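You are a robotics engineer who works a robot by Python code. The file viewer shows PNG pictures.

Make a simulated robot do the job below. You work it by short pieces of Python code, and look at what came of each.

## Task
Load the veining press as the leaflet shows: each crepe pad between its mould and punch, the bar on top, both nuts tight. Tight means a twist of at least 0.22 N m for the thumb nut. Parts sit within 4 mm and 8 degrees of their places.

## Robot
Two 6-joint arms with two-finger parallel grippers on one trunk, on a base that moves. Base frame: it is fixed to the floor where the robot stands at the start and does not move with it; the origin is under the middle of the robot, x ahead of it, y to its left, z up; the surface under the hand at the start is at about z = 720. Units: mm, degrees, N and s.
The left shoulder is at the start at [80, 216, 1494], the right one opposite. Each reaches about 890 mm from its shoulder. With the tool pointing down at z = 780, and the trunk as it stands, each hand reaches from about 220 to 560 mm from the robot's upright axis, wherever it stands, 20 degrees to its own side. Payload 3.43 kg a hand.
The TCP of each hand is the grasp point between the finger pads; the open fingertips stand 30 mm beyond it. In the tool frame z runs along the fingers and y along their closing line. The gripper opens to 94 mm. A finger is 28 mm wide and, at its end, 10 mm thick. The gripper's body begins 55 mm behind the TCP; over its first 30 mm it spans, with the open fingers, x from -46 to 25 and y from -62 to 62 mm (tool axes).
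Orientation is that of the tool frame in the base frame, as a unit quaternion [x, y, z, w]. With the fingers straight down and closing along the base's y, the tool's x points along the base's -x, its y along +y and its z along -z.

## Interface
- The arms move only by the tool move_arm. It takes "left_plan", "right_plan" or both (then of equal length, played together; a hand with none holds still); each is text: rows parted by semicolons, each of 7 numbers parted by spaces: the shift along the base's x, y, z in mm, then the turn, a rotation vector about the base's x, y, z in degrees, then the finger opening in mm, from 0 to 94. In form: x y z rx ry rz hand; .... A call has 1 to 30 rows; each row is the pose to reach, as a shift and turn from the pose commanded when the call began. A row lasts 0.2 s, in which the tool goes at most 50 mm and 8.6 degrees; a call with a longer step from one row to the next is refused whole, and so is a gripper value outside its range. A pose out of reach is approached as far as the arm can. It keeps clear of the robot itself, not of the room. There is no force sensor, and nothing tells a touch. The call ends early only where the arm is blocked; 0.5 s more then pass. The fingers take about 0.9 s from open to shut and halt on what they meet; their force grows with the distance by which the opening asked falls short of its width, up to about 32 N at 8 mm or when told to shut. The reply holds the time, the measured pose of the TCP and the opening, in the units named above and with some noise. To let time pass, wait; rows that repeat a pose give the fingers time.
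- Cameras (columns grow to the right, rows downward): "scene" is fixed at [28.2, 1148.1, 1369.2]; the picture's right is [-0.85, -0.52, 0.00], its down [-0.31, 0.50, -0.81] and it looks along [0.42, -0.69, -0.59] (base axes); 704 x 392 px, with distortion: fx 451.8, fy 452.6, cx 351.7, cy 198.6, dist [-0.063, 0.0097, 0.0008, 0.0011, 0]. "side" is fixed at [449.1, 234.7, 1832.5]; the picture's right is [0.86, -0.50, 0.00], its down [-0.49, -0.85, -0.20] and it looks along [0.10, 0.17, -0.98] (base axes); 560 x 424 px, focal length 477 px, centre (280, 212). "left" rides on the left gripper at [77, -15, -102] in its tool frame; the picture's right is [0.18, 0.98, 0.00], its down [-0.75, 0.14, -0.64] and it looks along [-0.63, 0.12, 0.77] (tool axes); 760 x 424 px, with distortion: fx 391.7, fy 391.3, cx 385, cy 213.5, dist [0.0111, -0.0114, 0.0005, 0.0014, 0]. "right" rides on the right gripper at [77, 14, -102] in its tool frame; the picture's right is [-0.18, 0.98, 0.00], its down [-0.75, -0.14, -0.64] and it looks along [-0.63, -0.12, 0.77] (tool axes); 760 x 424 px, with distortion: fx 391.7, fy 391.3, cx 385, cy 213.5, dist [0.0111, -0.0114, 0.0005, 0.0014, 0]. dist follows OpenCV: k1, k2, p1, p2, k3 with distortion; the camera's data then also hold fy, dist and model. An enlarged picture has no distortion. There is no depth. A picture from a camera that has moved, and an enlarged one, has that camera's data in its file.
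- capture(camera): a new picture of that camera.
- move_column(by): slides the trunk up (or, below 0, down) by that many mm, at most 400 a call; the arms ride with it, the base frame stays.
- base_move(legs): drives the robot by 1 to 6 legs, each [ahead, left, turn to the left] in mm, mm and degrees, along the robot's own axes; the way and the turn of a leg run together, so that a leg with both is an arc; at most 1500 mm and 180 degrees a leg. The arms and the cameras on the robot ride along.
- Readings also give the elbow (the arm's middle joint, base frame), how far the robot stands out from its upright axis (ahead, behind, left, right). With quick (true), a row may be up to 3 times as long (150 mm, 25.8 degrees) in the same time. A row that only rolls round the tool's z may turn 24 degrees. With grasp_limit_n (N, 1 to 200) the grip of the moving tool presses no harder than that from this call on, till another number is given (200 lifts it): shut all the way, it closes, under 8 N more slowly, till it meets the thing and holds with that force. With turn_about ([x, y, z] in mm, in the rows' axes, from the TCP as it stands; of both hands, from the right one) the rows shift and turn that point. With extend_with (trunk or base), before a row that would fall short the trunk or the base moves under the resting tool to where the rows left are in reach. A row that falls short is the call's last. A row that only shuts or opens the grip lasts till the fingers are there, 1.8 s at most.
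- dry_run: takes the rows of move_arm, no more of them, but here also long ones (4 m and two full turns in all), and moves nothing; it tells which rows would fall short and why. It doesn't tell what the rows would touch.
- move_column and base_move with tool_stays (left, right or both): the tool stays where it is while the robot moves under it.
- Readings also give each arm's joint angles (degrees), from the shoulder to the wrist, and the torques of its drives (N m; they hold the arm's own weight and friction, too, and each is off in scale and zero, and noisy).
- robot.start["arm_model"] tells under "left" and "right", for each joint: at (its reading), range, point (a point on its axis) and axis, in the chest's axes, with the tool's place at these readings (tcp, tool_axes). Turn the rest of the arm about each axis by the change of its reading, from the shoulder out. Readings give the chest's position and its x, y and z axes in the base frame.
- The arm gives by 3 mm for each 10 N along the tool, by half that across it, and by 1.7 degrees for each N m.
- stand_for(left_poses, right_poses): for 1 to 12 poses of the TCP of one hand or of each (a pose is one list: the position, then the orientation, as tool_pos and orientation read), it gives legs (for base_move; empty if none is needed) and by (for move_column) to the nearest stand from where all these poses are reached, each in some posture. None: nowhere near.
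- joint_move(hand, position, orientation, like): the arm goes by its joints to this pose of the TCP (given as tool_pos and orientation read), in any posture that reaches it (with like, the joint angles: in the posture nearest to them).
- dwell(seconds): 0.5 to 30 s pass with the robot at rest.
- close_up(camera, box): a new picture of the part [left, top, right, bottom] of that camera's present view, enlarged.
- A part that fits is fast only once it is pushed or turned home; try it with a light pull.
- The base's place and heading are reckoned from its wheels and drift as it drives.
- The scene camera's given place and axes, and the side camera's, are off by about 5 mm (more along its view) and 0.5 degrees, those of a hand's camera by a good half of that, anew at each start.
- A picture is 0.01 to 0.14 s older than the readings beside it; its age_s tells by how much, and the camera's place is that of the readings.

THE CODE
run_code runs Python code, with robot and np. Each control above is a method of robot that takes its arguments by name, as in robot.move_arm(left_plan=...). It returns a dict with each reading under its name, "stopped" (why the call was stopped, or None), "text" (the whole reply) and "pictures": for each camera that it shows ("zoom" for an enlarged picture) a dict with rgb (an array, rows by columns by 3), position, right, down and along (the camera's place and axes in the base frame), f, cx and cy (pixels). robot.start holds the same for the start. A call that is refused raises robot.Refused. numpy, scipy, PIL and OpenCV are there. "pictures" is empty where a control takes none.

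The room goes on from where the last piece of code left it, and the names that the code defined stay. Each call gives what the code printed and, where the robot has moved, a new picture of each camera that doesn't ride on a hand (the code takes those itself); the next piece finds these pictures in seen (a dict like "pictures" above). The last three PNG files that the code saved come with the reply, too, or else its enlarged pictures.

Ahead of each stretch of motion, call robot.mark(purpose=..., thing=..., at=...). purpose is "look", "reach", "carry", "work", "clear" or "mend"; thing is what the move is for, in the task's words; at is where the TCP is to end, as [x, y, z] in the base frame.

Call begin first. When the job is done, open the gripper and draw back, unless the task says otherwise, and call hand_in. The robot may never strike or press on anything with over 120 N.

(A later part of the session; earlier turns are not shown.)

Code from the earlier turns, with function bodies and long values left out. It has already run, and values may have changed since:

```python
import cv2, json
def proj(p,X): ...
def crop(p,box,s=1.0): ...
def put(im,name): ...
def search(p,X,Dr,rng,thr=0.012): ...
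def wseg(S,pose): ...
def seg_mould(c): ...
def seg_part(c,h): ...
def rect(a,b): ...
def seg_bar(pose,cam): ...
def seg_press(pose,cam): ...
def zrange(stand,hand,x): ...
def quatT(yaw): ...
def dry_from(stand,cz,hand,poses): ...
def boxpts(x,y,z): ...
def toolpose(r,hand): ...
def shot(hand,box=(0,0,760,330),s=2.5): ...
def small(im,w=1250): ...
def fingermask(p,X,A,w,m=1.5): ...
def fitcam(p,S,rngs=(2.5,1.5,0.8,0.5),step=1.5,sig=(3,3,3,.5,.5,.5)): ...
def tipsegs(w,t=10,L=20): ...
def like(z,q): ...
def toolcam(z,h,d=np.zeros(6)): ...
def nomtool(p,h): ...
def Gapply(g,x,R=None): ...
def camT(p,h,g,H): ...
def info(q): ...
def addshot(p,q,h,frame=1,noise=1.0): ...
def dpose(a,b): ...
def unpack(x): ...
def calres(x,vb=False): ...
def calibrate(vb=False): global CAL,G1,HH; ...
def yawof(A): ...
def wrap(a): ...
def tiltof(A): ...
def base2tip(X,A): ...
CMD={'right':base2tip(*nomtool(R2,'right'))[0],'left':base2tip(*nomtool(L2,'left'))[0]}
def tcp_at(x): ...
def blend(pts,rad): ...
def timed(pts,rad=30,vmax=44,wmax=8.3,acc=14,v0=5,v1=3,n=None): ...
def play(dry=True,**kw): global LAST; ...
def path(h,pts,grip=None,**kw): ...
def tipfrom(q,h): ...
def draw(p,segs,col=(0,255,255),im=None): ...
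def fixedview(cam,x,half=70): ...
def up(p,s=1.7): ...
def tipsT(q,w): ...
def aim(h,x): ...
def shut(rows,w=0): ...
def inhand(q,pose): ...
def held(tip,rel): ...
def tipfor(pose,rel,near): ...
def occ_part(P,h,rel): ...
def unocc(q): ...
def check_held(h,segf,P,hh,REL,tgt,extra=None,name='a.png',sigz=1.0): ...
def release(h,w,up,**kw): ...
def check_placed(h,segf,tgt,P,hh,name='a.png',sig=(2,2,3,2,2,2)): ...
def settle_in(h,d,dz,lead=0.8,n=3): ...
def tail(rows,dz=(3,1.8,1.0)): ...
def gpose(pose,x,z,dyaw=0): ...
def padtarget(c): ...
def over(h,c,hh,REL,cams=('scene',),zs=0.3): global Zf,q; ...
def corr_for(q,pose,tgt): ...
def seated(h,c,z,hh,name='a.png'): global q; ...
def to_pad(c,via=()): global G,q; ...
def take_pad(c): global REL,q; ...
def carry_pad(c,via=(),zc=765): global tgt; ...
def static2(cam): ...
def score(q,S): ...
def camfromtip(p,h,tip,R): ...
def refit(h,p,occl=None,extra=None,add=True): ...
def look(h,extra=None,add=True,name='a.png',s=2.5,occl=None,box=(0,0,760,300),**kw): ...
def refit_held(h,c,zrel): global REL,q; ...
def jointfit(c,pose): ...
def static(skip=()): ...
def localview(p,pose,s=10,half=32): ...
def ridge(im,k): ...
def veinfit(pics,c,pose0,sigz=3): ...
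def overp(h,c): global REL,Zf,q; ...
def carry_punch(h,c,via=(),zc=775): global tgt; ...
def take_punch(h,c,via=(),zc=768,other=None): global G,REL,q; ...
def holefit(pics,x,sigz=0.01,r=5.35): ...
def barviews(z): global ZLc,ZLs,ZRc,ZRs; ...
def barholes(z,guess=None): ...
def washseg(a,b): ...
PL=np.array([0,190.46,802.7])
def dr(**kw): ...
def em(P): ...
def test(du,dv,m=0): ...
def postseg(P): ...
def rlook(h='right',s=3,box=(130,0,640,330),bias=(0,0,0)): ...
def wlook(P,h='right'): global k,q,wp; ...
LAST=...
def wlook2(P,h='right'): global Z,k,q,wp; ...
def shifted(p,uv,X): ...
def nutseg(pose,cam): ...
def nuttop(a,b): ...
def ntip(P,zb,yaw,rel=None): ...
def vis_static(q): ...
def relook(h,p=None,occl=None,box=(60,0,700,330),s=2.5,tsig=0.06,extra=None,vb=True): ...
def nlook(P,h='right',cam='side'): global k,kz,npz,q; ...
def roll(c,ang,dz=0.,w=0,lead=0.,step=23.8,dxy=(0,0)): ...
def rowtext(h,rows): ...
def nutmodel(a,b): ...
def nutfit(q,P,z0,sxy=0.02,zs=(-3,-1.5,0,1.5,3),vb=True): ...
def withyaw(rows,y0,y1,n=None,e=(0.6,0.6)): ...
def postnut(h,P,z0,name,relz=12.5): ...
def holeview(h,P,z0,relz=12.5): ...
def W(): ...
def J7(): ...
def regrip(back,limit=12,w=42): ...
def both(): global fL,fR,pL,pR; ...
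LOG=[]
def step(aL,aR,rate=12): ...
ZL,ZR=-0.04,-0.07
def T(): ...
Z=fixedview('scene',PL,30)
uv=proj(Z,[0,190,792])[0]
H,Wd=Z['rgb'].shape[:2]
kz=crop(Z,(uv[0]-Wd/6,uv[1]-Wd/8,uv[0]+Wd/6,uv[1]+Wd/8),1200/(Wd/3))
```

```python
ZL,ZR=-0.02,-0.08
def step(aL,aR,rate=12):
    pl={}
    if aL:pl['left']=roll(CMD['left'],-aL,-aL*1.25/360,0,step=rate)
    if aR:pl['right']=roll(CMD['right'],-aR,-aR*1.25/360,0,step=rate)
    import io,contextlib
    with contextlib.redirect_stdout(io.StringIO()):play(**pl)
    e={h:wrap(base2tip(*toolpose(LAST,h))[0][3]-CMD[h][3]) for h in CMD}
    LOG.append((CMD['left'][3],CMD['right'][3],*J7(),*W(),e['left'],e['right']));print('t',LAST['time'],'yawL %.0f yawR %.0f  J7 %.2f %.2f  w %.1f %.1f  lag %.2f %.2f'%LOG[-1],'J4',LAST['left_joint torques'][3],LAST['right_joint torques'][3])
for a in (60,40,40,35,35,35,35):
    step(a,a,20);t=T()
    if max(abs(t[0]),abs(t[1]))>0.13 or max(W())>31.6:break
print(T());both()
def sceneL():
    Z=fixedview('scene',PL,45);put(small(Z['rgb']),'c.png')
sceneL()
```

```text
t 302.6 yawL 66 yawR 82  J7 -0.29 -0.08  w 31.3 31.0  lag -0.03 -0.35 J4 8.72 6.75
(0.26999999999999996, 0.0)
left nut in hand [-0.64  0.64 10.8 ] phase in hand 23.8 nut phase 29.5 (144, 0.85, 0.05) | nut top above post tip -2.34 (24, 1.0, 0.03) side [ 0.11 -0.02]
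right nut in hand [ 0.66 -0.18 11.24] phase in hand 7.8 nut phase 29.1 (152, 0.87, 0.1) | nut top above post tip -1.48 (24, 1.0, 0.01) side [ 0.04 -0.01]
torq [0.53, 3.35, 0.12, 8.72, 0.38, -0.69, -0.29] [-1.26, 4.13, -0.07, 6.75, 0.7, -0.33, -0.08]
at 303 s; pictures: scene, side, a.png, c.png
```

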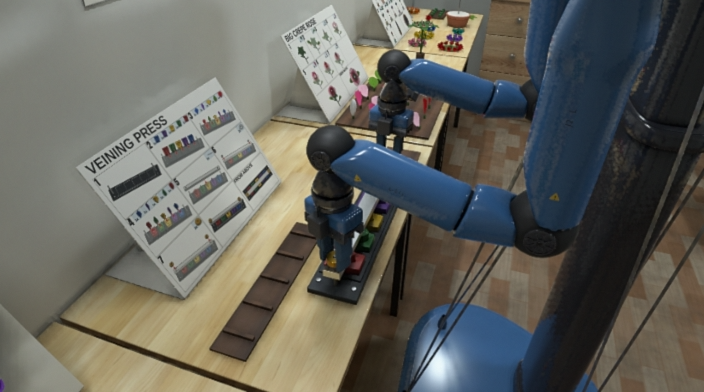

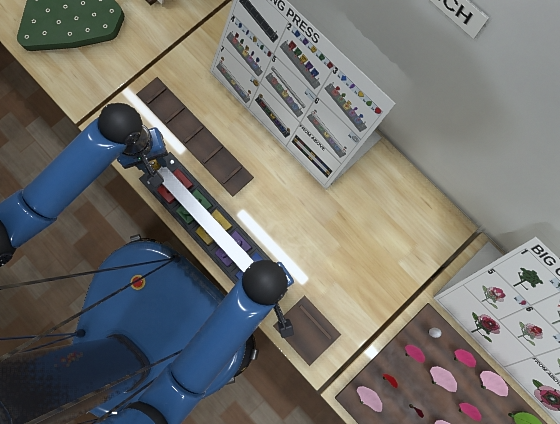

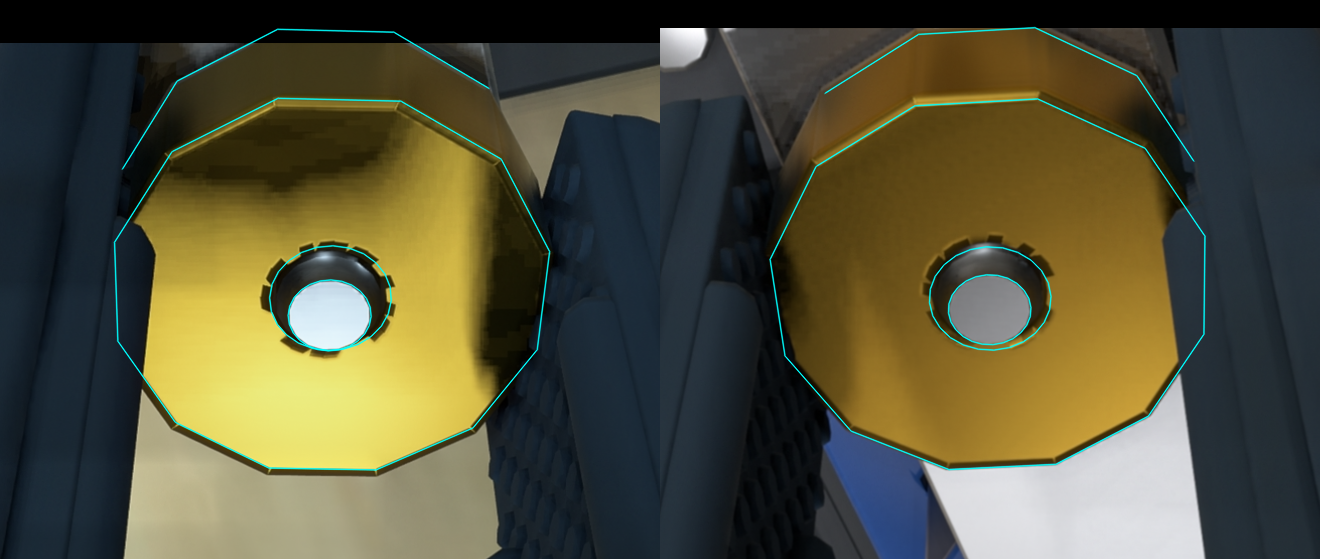

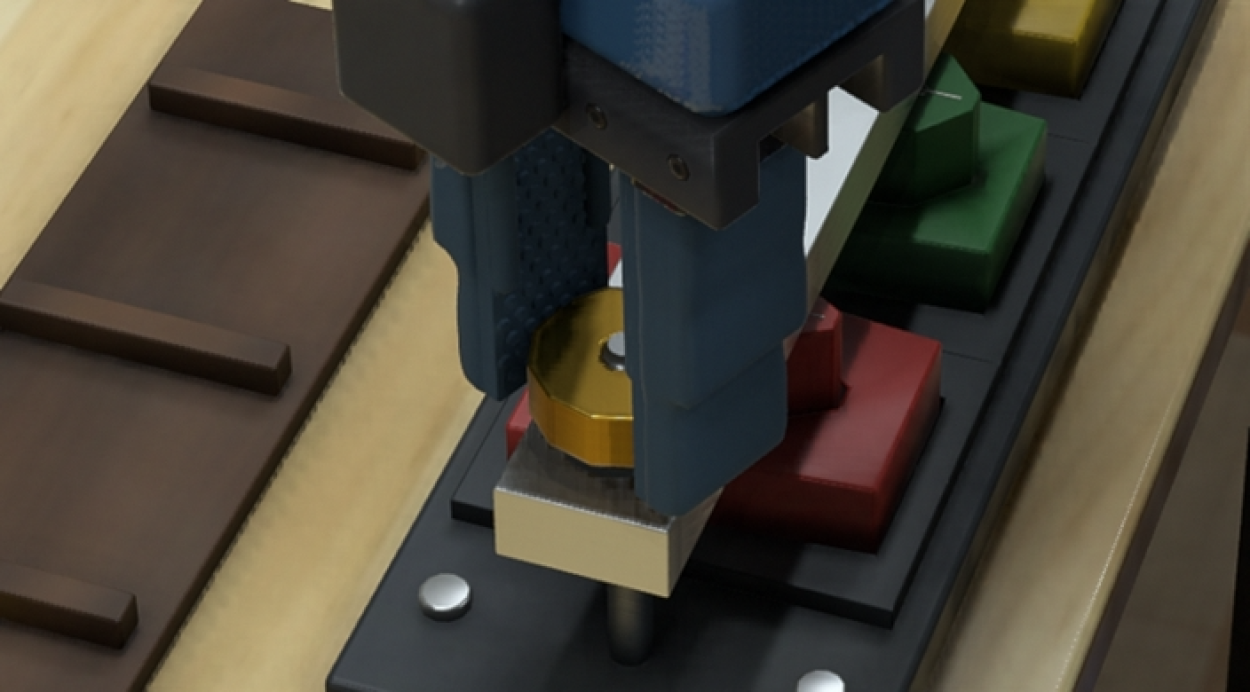

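```python
for a in (20,20,20,20,20,20,20,20,20):
    step(0,a,12);t=T()
    if t[1]>0.12 or W()[1]>31.4:break
print(T());both();sceneL()
```

```text
t 303.6 yawL 66 yawR 62  J7 -0.19 -0.03  w 31.6 31.0  lag -0.19 -0.18 J4 9.46 7.29
t 304.6 yawL 66 yawR 42  J7 -0.08 -0.04  w 31.6 31.0  lag -0.19 0.06 J4 8.99 7.89
t 305.5 yawL 66 yawR 22  J7 -0.13 -0.03  w 31.6 31.0  lag -0.19 -0.01 J4 9.47 7.88
t 306.4 yawL 66 yawR 2  J7 -0.14 -0.03  w 31.6 31.0  lag -0.19 -0.33 J4 9.18 7.18
t 307.3 yawL 66 yawR -18  J7 -0.19 -0.06  w 31.6 31.0  lag -0.19 -0.20 J4 9.46 7.55
t 308.2 yawL 66 yawR -38  J7 -0.16 -0.05  w 31.6 31.0  lag -0.19 0.12 J4 9.05 8.37
t 309.1 yawL 66 yawR -58  J7 -0.07 -0.04  w 31.6 31.0  lag -0.19 0.01 J4 9.38 8.31
t 310.1 yawL 66 yawR -78  J7 -0.13 -0.02  w 31.6 31.0  lag -0.19 -0.22 J4 9.23 7.63
t 311.0 yawL 66 yawR -98  J7 -0.08 0.04  w 31.6 31.0  lag -0.19 -0.19 J4 9.18 7.24
(0.06, 0.12)
left nut in hand [-0.66  0.56 10.89] phase in hand 23.8 nut phase 29.4 (146, 0.83, 0.05) | nut top above post tip -2.34 (24, 1.0, 0.03) side [ 0.11 -0.02]
right nut in hand [-0.34 -0.11 11.9 ] phase in hand 5.3 nut phase 26.9 (157, 0.88, 0.09) | nut top above post tip -2.88 (24, 1.0, 0.03) side [ 0.01 -0.01]
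torq [0.02, 3.38, 0.05, 9.18, 0.2, -0.84, -0.08] [-1.51, 4.35, 0.13, 7.24, 0.67, -0.14, 0.04]
at 311 s; pictures: scene, side, a.png, c.png
```

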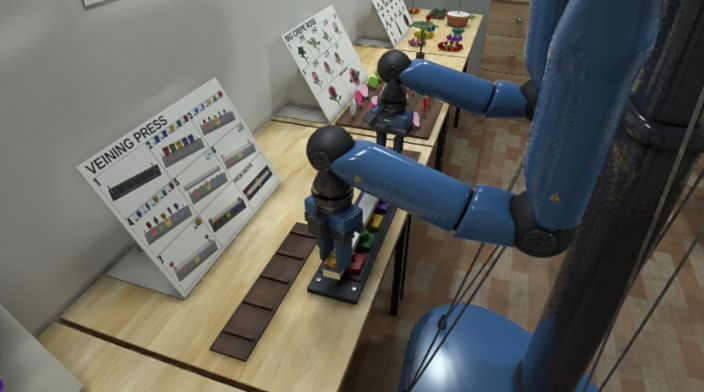

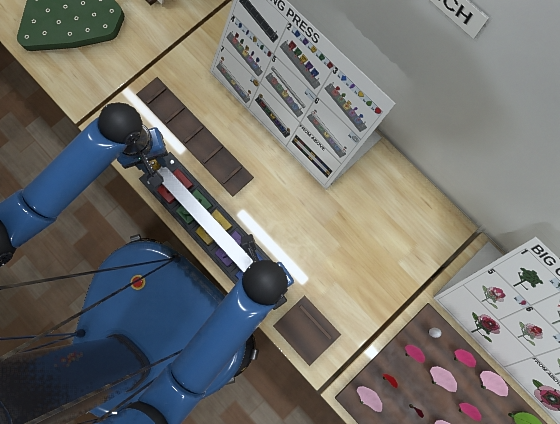

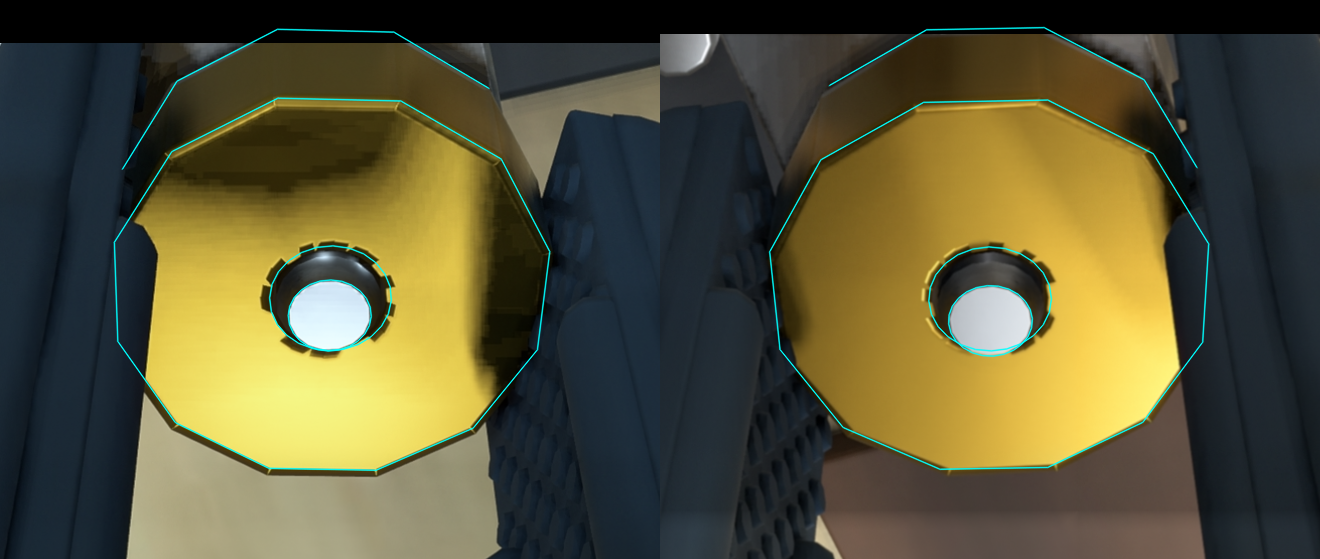

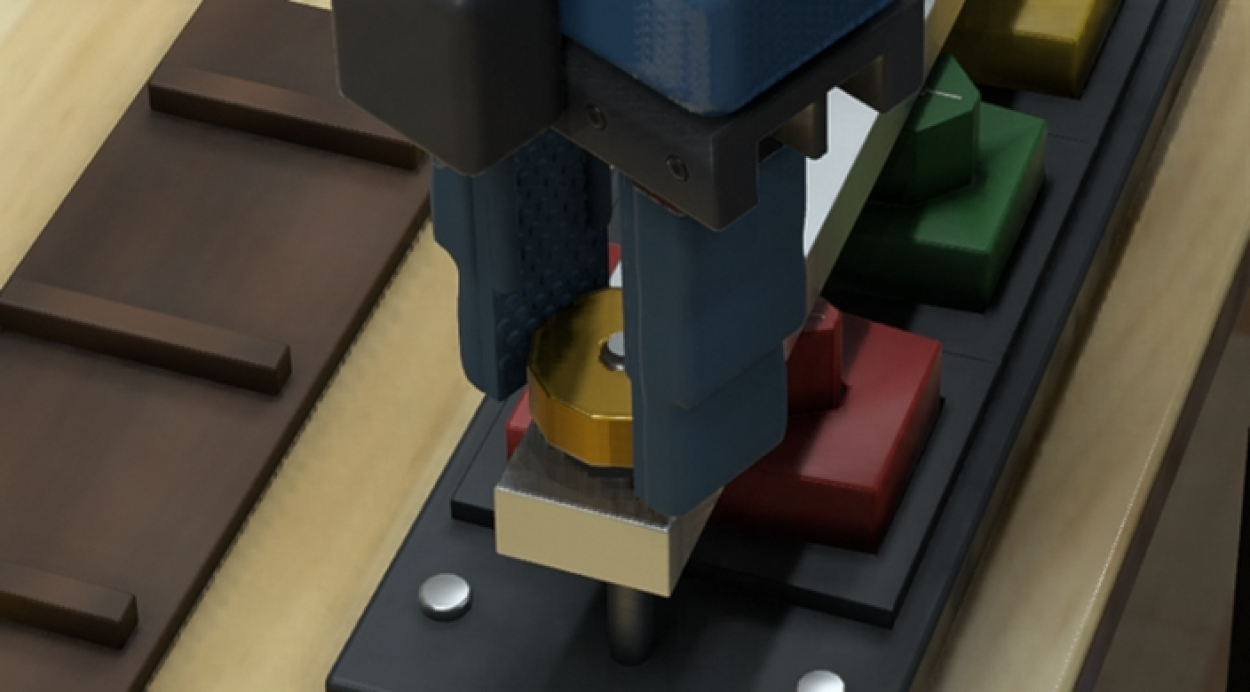

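```python
play(left=[np.r_[CMD['left'][:3],CMD['left'][3]-1.5,0],np.r_[CMD['left'][:3],CMD['left'][3]-3,0]],right=[np.r_[CMD['right'][:3],CMD['right'][3]-5,0],np.r_[CMD['right'][:3],CMD['right'][3]-10,0]],grasp_limit_n=28)
print(J7(),T(),W())
both()
```

```text
t 311.8 2 rows left cmd [  0.3  190.56 787.98  62.8 ] read-cmd [-1.5   0.81  0.8   0.19] w 31.1 chest 1349.0
t 311.8 2 rows right cmd [  -0.58 -185.6   789.28 -108.3 ] read-cmd [ 0.31 -3.6  -1.27 -0.16] w 31.1 chest 1349.0
(-0.35, -0.04) (0.32999999999999996, 0.04) (31.1, 31.1)
left nut in hand [-0.34  0.73 10.8 ] phase in hand 21.6 nut phase 24.8 (147, 0.79, 0.11) | nut top above post tip -2.14 (24, 1.0, 0.03) side [ 0.21 -0.04]
right nut in hand [-0.06 -0.28 11.77] phase in hand 1.7 nut phase 13.3 (160, 0.82, 0.13) | nut top above post tip -2.61 (24, 1.0, 0.03) side [ 0.11 -0.08]
torq [0.87, 1.92, 0.04, 8.02, -0.33, -0.83, -0.35] [-0.18, 3.49, 0.02, 6.62, -0.18, -0.36, -0.04]
at 312 s; pictures: scene, side, a.png
```

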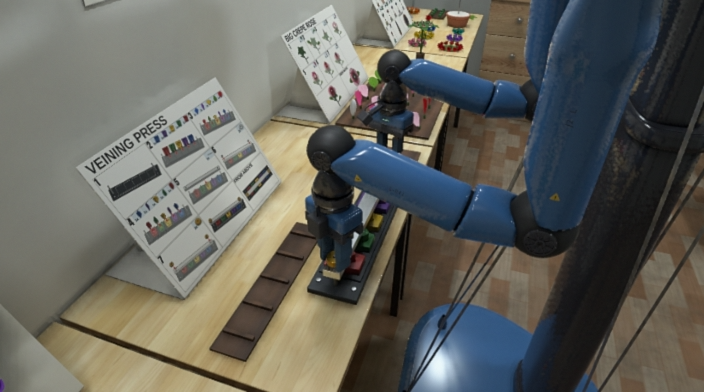

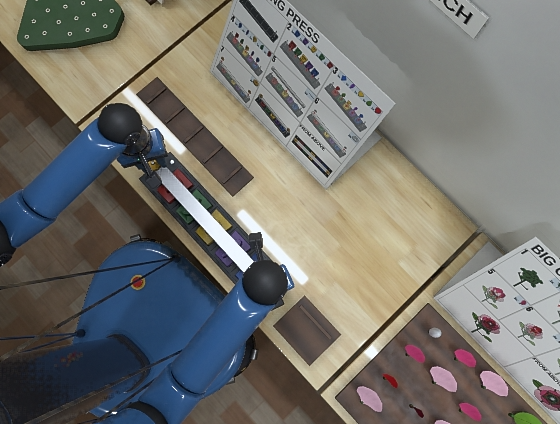

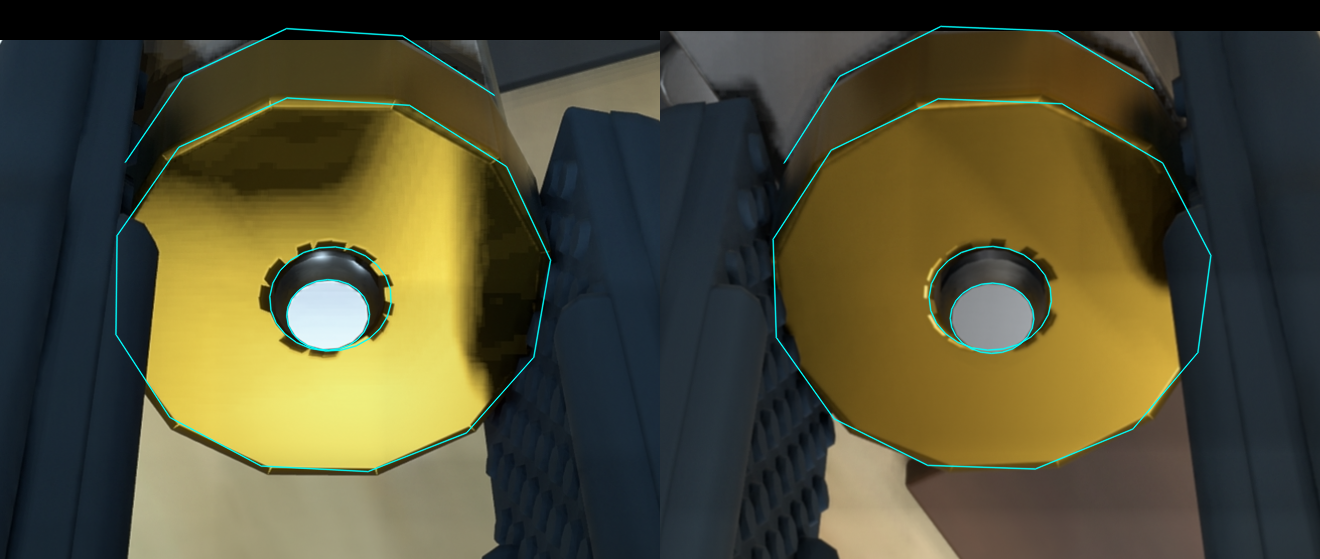

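```python
for a in (12,12,12,12):
    step(0,a,12);t=T()
    if t[1]>0.15 or W()[1]>31.4:break
print(T());both();sceneL()
```

```text
t 312.6 yawL 63 yawR -120  J7 -0.28 -0.04  w 31.1 31.1  lag 0.28 -0.05 J4 7.83 7.62
t 313.3 yawL 63 yawR -132  J7 -0.21 0.02  w 31.1 31.1  lag 0.12 0.02 J4 8.15 7.46
t 314.0 yawL 63 yawR -144  J7 -0.11 -0.01  w 31.1 31.1  lag 0.12 -0.03 J4 8.21 7.64
t 314.7 yawL 63 yawR -156  J7 -0.17 0.04  w 31.1 31.1  lag 0.12 0.02 J4 8.12 7.55
(0.15000000000000002, 0.12)
left nut in hand [-0.43  0.56 10.91] phase in hand 24.4 nut phase 27.2 (142, 0.84, 0.05) | nut top above post tip -2.31 (24, 1.0, 0.03) side [ 0.09 -0.02]
right nut in hand [-0.52 -0.06 12.83] phase in hand 7.9 nut phase 1.6 (147, 0.95, 0.06) | nut top above post tip -2.70 (24, 1.0, 0.09) side [-0.02 -0.02]
torq [0.68, 1.97, -0.02, 8.12, -0.25, -1.06, -0.17] [-1.02, 4.89, 0.14, 7.55, -0.09, 0.27, 0.04]
at 315 s; pictures: scene, side, a.png, c.png
```

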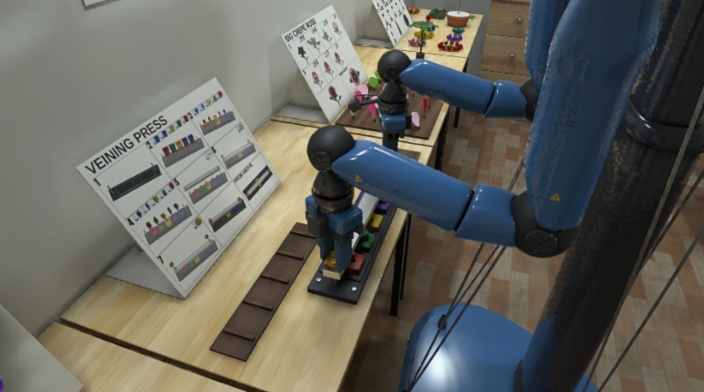

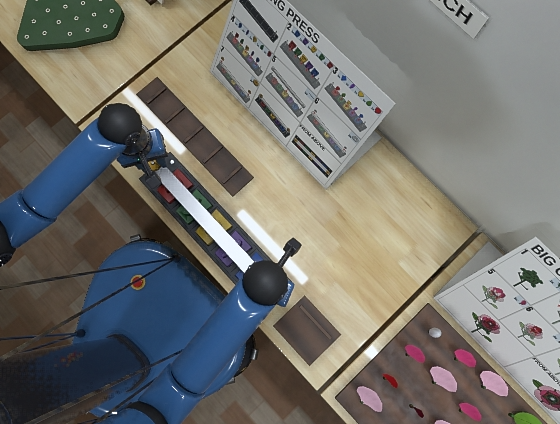

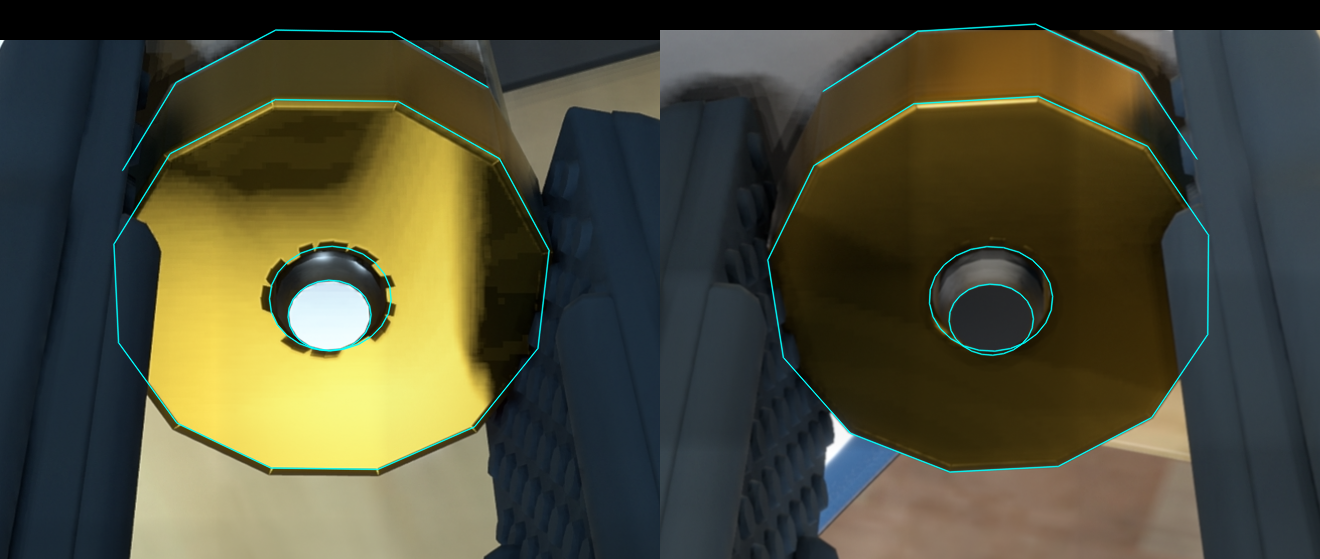

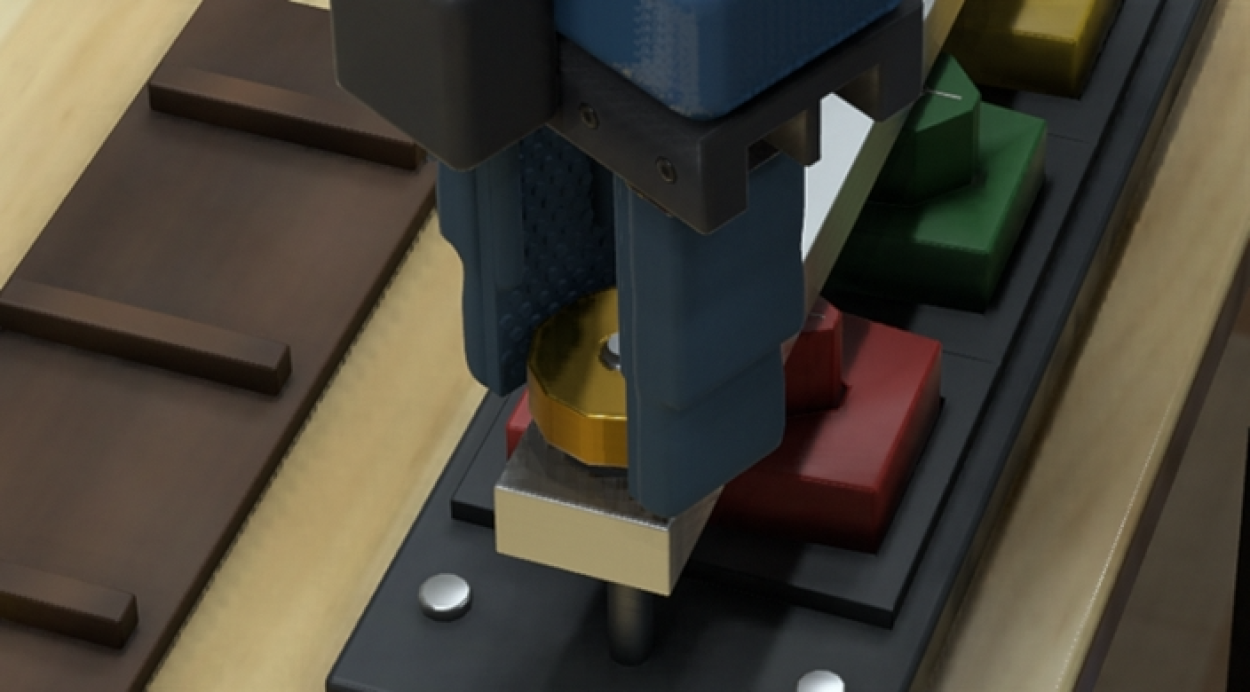

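```python
kz0=kz
Z=fixedview('scene',PL,30);uv=proj(Z,[0,190,792])[0];H,Wd=Z['rgb'].shape[:2];kz1=crop(Z,(uv[0]-Wd/6,uv[1]-Wd/8,uv[0]+Wd/6,uv[1]+Wd/8),1200/(Wd/3))
put(kz1['rgb'],'a.png')
def shift(a,b,box,m=25):
    l,t,r,bt=box;A=cv2.cvtColor(a,cv2.COLOR_RGB2GRAY).astype(np.float32);B=cv2.cvtColor(b,cv2.COLOR_RGB2GRAY).astype(np.float32)
    Rr=cv2.matchTemplate(B[max(t-m,0):bt+m,max(l-m,0):r+m],A[t:bt,l:r],cv2.TM_CCOEFF_NORMED);_,mx,_,loc=cv2.minMaxLoc(Rr);return loc[0]-min(m,l),loc[1]-min(m,t),round(mx,2)
print('plate corner',shift(kz0['rgb'],kz1['rgb'],(60,740,190,850)),'bar corner',shift(kz0['rgb'],kz1['rgb'],(200,750,330,860)),'bar edge',shift(kz0['rgb'],kz1['rgb'],(400,770,620,870)))
put(((kz0['rgb'].astype(int)+kz1['rgb'])//2).astype(np.uint8),'b.png')
```

```text
plate corner (0, 0, 1.0) bar corner (2, -17, 0.96) bar edge (24, 0, 0.99)
at 315 s; pictures: a.png, b.png
```

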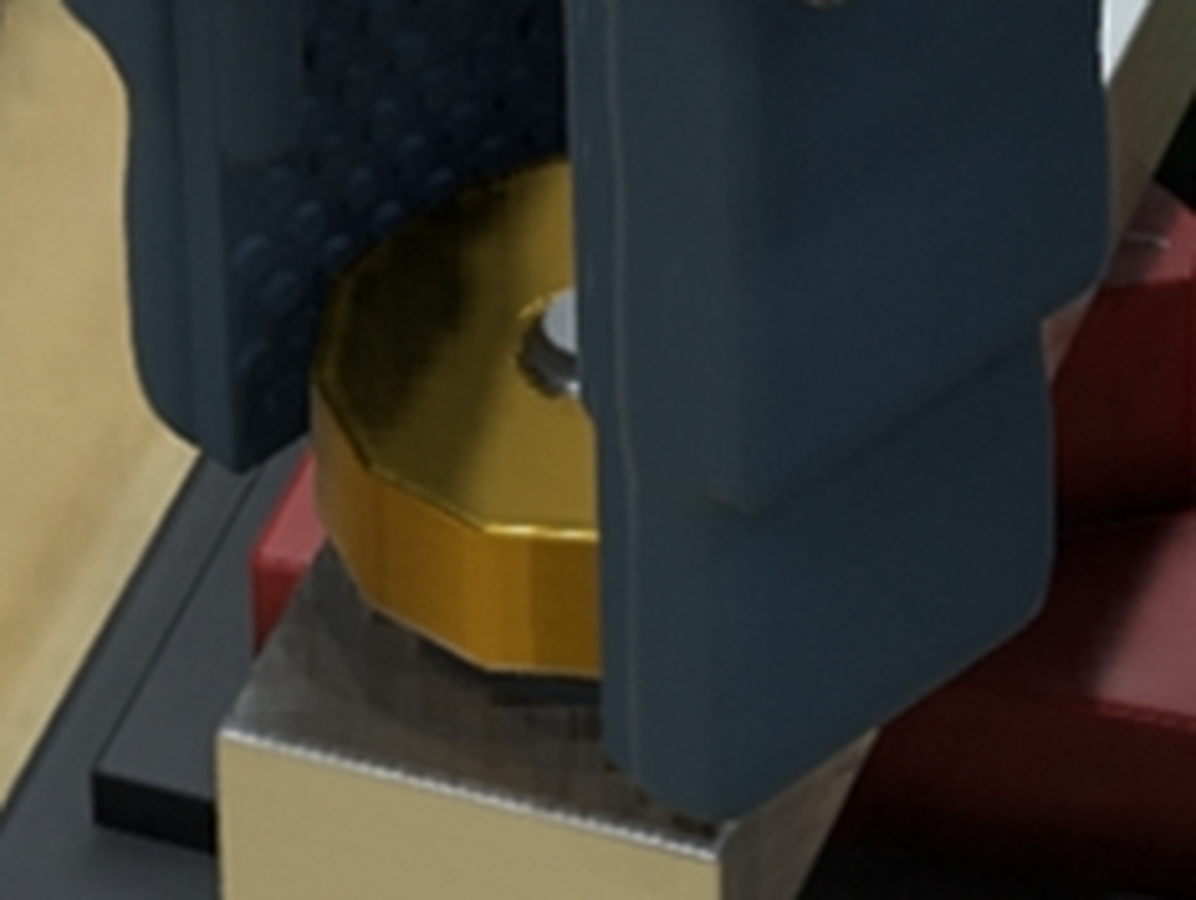

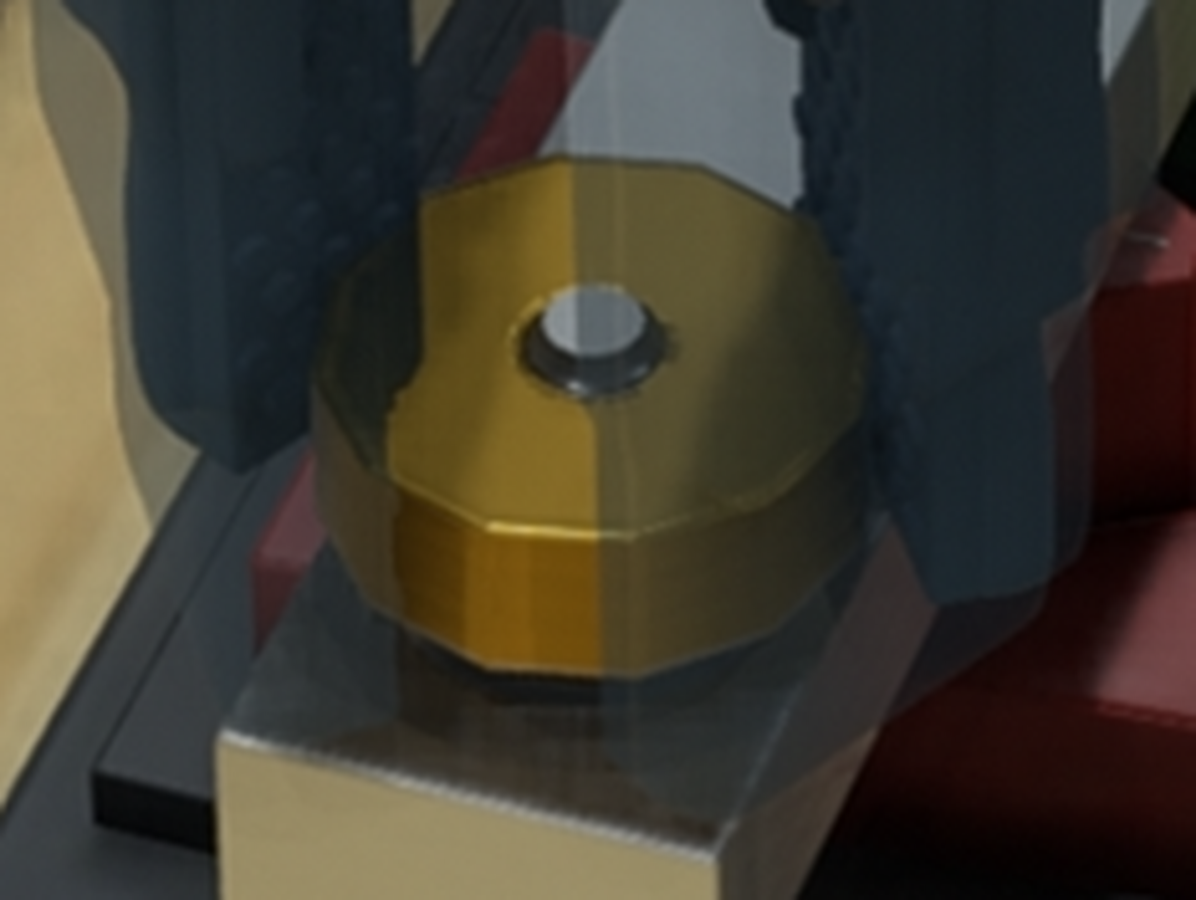

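```python
regrip({'right':180},limit=28)
for a in (15,15,15,15,15,15,15,15):
    step(0,a,8);t=T()
    if t[1]>0.22 or W()[1]>31.5:break
print(T());both();sceneL()
```

```text
t 315.4 1 rows right cmd [  -0.58 -185.6   789.12 -156.3 ] read-cmd [ 0.92 -3.86 -1.    0.02] w 41.8 chest 1349.7
t 318.9 10 rows right cmd [  -0.58 -185.6   789.12   23.7 ] read-cmd [ 0.08 -3.56 -0.9  -0.19] w 31.1 chest 1349.7
widths (31.1, 31.1) J7 (-0.21, 0.04)
t 319.9 yawL 63 yawR 9  J7 -0.16 0.03  w 31.1 31.1  lag 0.12 0.09 J4 8.26 7.12
t 320.8 yawL 63 yawR -6  J7 -0.13 0.07  w 31.1 31.1  lag 0.12 0.07 J4 8.22 7.04
t 321.6 yawL 63 yawR -21  J7 -0.14 0.13  w 30.8 31.1  lag 0.12 0.51 J4 7.95 6.99
t 322.5 yawL 63 yawR -36  J7 -0.12 0.31  w 30.8 31.1  lag 0.12 0.71 J4 7.85 7.51
(0.09999999999999999, 0.39)
left nut in hand [-0.44  0.56 11.06] phase in hand 23.7 nut phase 26.5 (139, 0.85, 0.05) | nut top above post tip -2.33 (24, 1.0, 0.03) side [ 0.11 -0.02]
right nut in hand [-0.49 -0.01 13.27] phase in hand 7.4 nut phase 1.8 (145, 0.94, 0.06) | nut top above post tip -2.65 (24, 1.0, 0.06) side [0.07 0.03]
torq [0.58, 2.74, 0.07, 7.85, -0.52, -1.22, -0.12] [-0.5, 6.08, 0.19, 7.51, -0.32, -0.22, 0.31]
at 323 s; pictures: scene, side, a.png, c.png
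```

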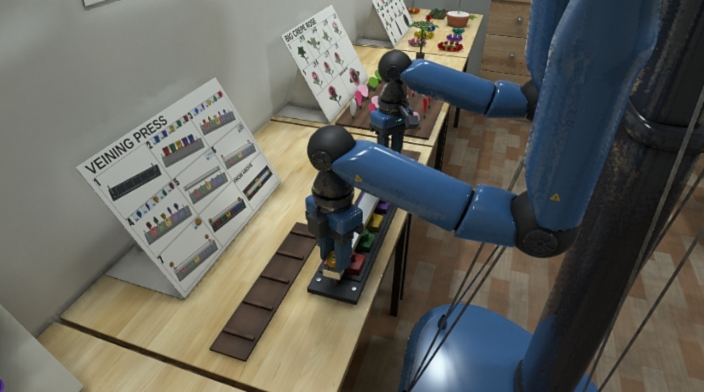

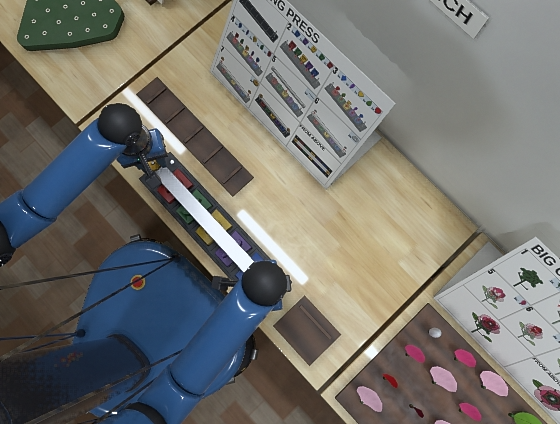

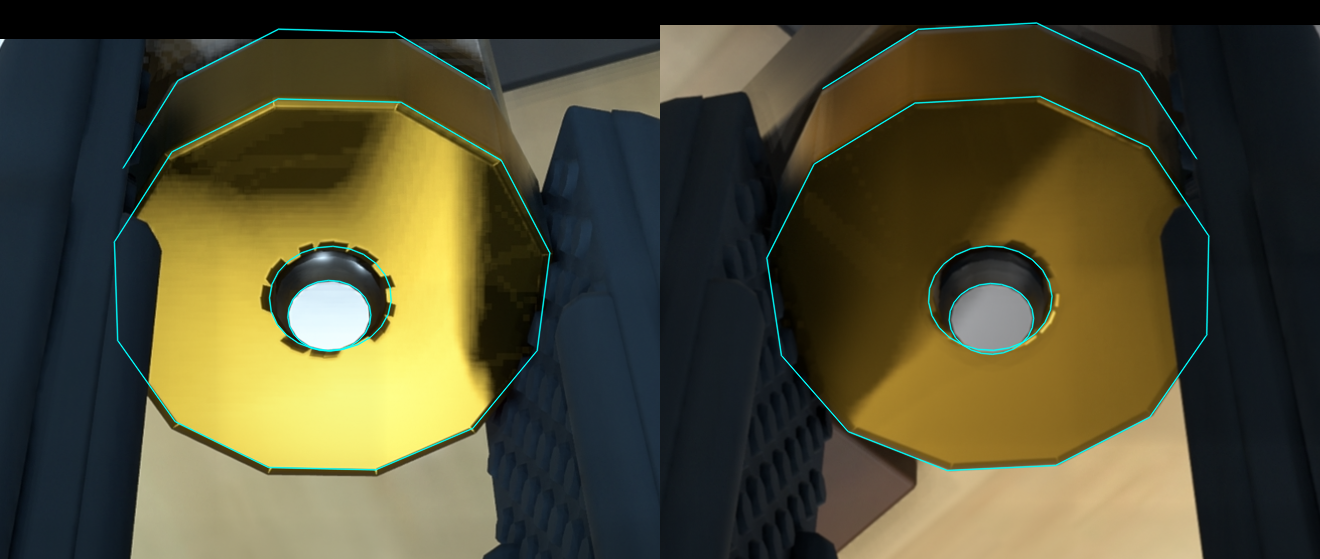

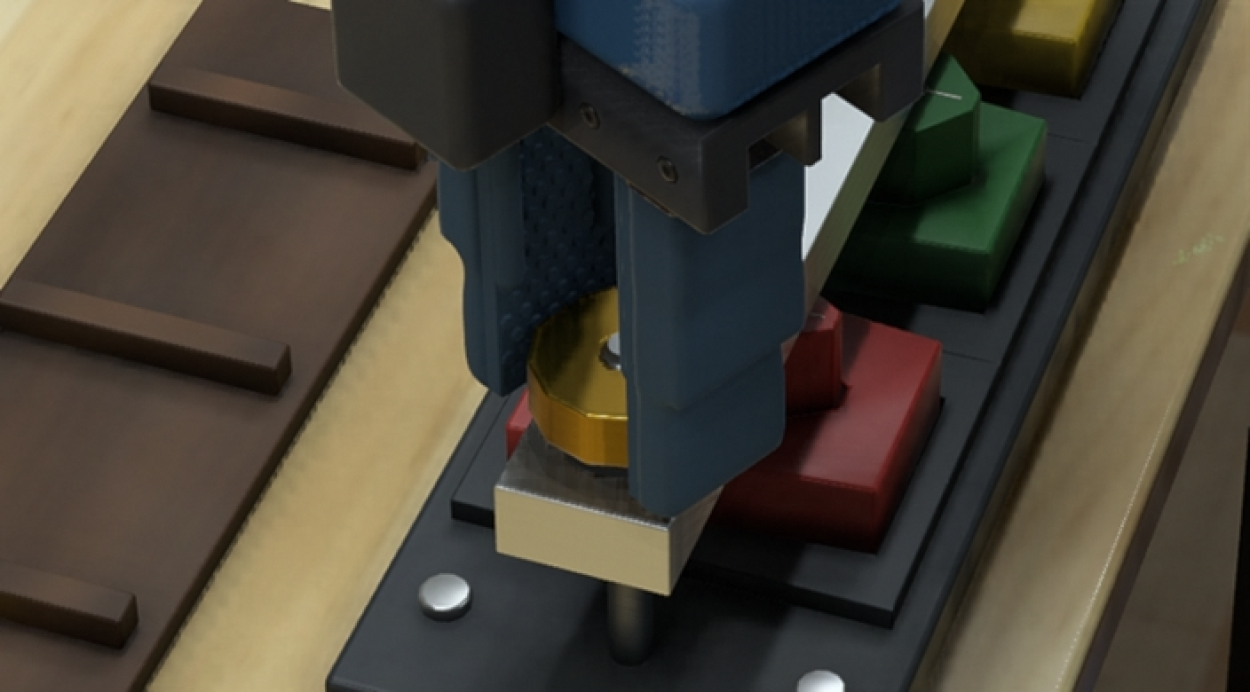

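```python
for a in (4,4,4,4,6,6,8,8):
    step(a,0,4);t=T()
    if t[0]>0.33 or W()[0]>31.7:break
print(T());both();sceneL()
```

```text
t 323.2 yawL 59 yawR -36  J7 -0.59 0.17  w 31.3 31.1  lag 0.68 0.46 J4 9.02 7.87
(0.57, 0.25)
left nut in hand [-0.36  0.48 10.91] phase in hand 24.6 nut phase 24.0 (143, 0.85, 0.05) | nut top above post tip -2.35 (24, 1.0, 0.03) side [ 0.03 -0.  ]
right nut in hand [-0.42 -0.04 13.16] phase in hand 7.7 nut phase 2.0 (148, 0.93, 0.05) | nut top above post tip -2.66 (24, 1.0, 0.06) side [0.06 0.02]
torq [0.38, 2.87, 0.3, 9.02, -0.25, -1.17, -0.59] [-0.91, 6.58, -0.05, 7.87, -0.35, 0.15, 0.17]
at 323 s; pictures: scene, side, a.png, c.png
```

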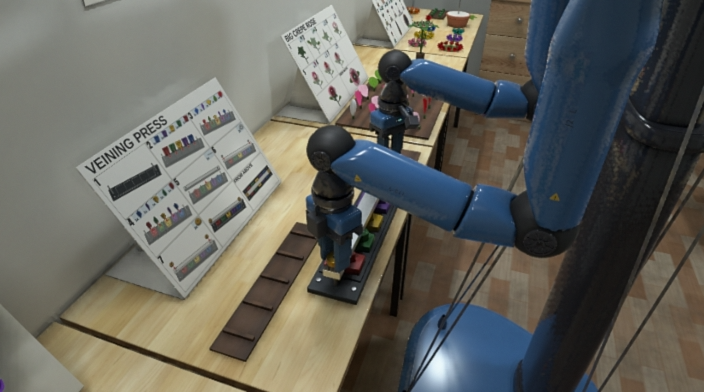

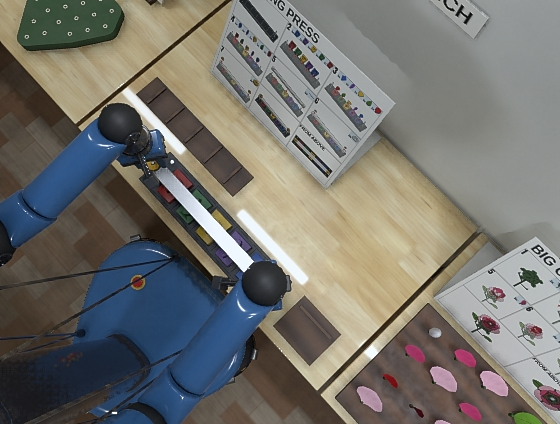

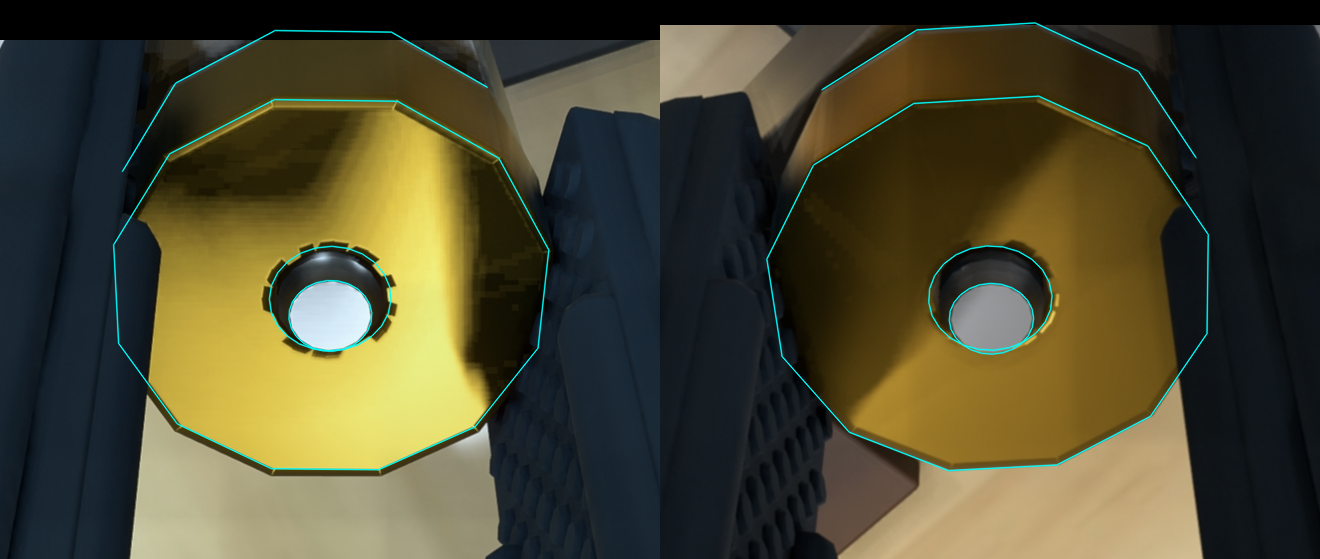

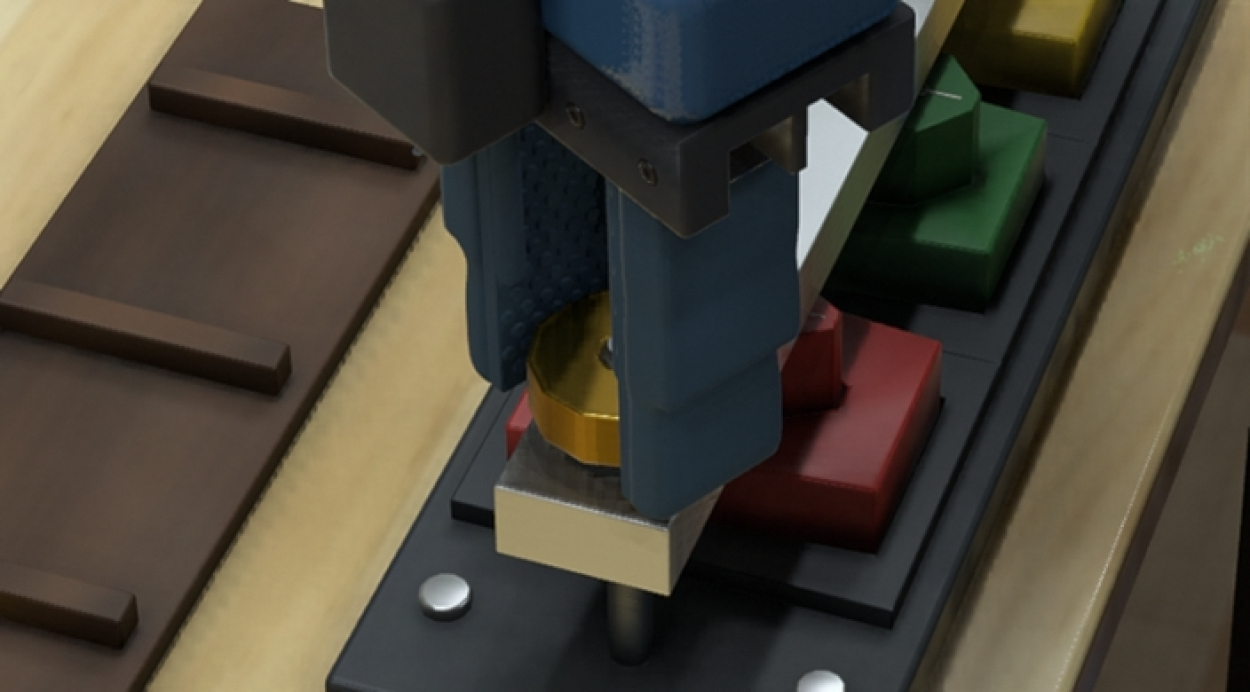

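```python
step(0,4,4);print(T());both()
```

```text
t 323.8 yawL 59 yawR -40  J7 -0.52 0.34  w 31.3 31.1  lag 0.36 0.70 J4 9.34 6.95
(0.5, 0.42000000000000004)
left nut in hand [-0.53  0.62 11.14] phase in hand 23.0 nut phase 22.1 (148, 0.82, 0.09) | nut top above post tip -2.32 (24, 1.0, 0.03) side [ 0.15 -0.04]
right nut in hand [-0.38 -0.   13.07] phase in hand 7.7 nut phase 28.1 (148, 0.95, 0.04) | nut top above post tip -2.68 (24, 1.0, 0.06) side [0.04 0.  ]
torq [0.43, 2.52, 0.05, 9.34, 0.29, -0.72, -0.52] [-1.47, 5.84, 0.39, 6.95, 0.38, -0.03, 0.34]
at 324 s; pictures: scene, side, a.png
```

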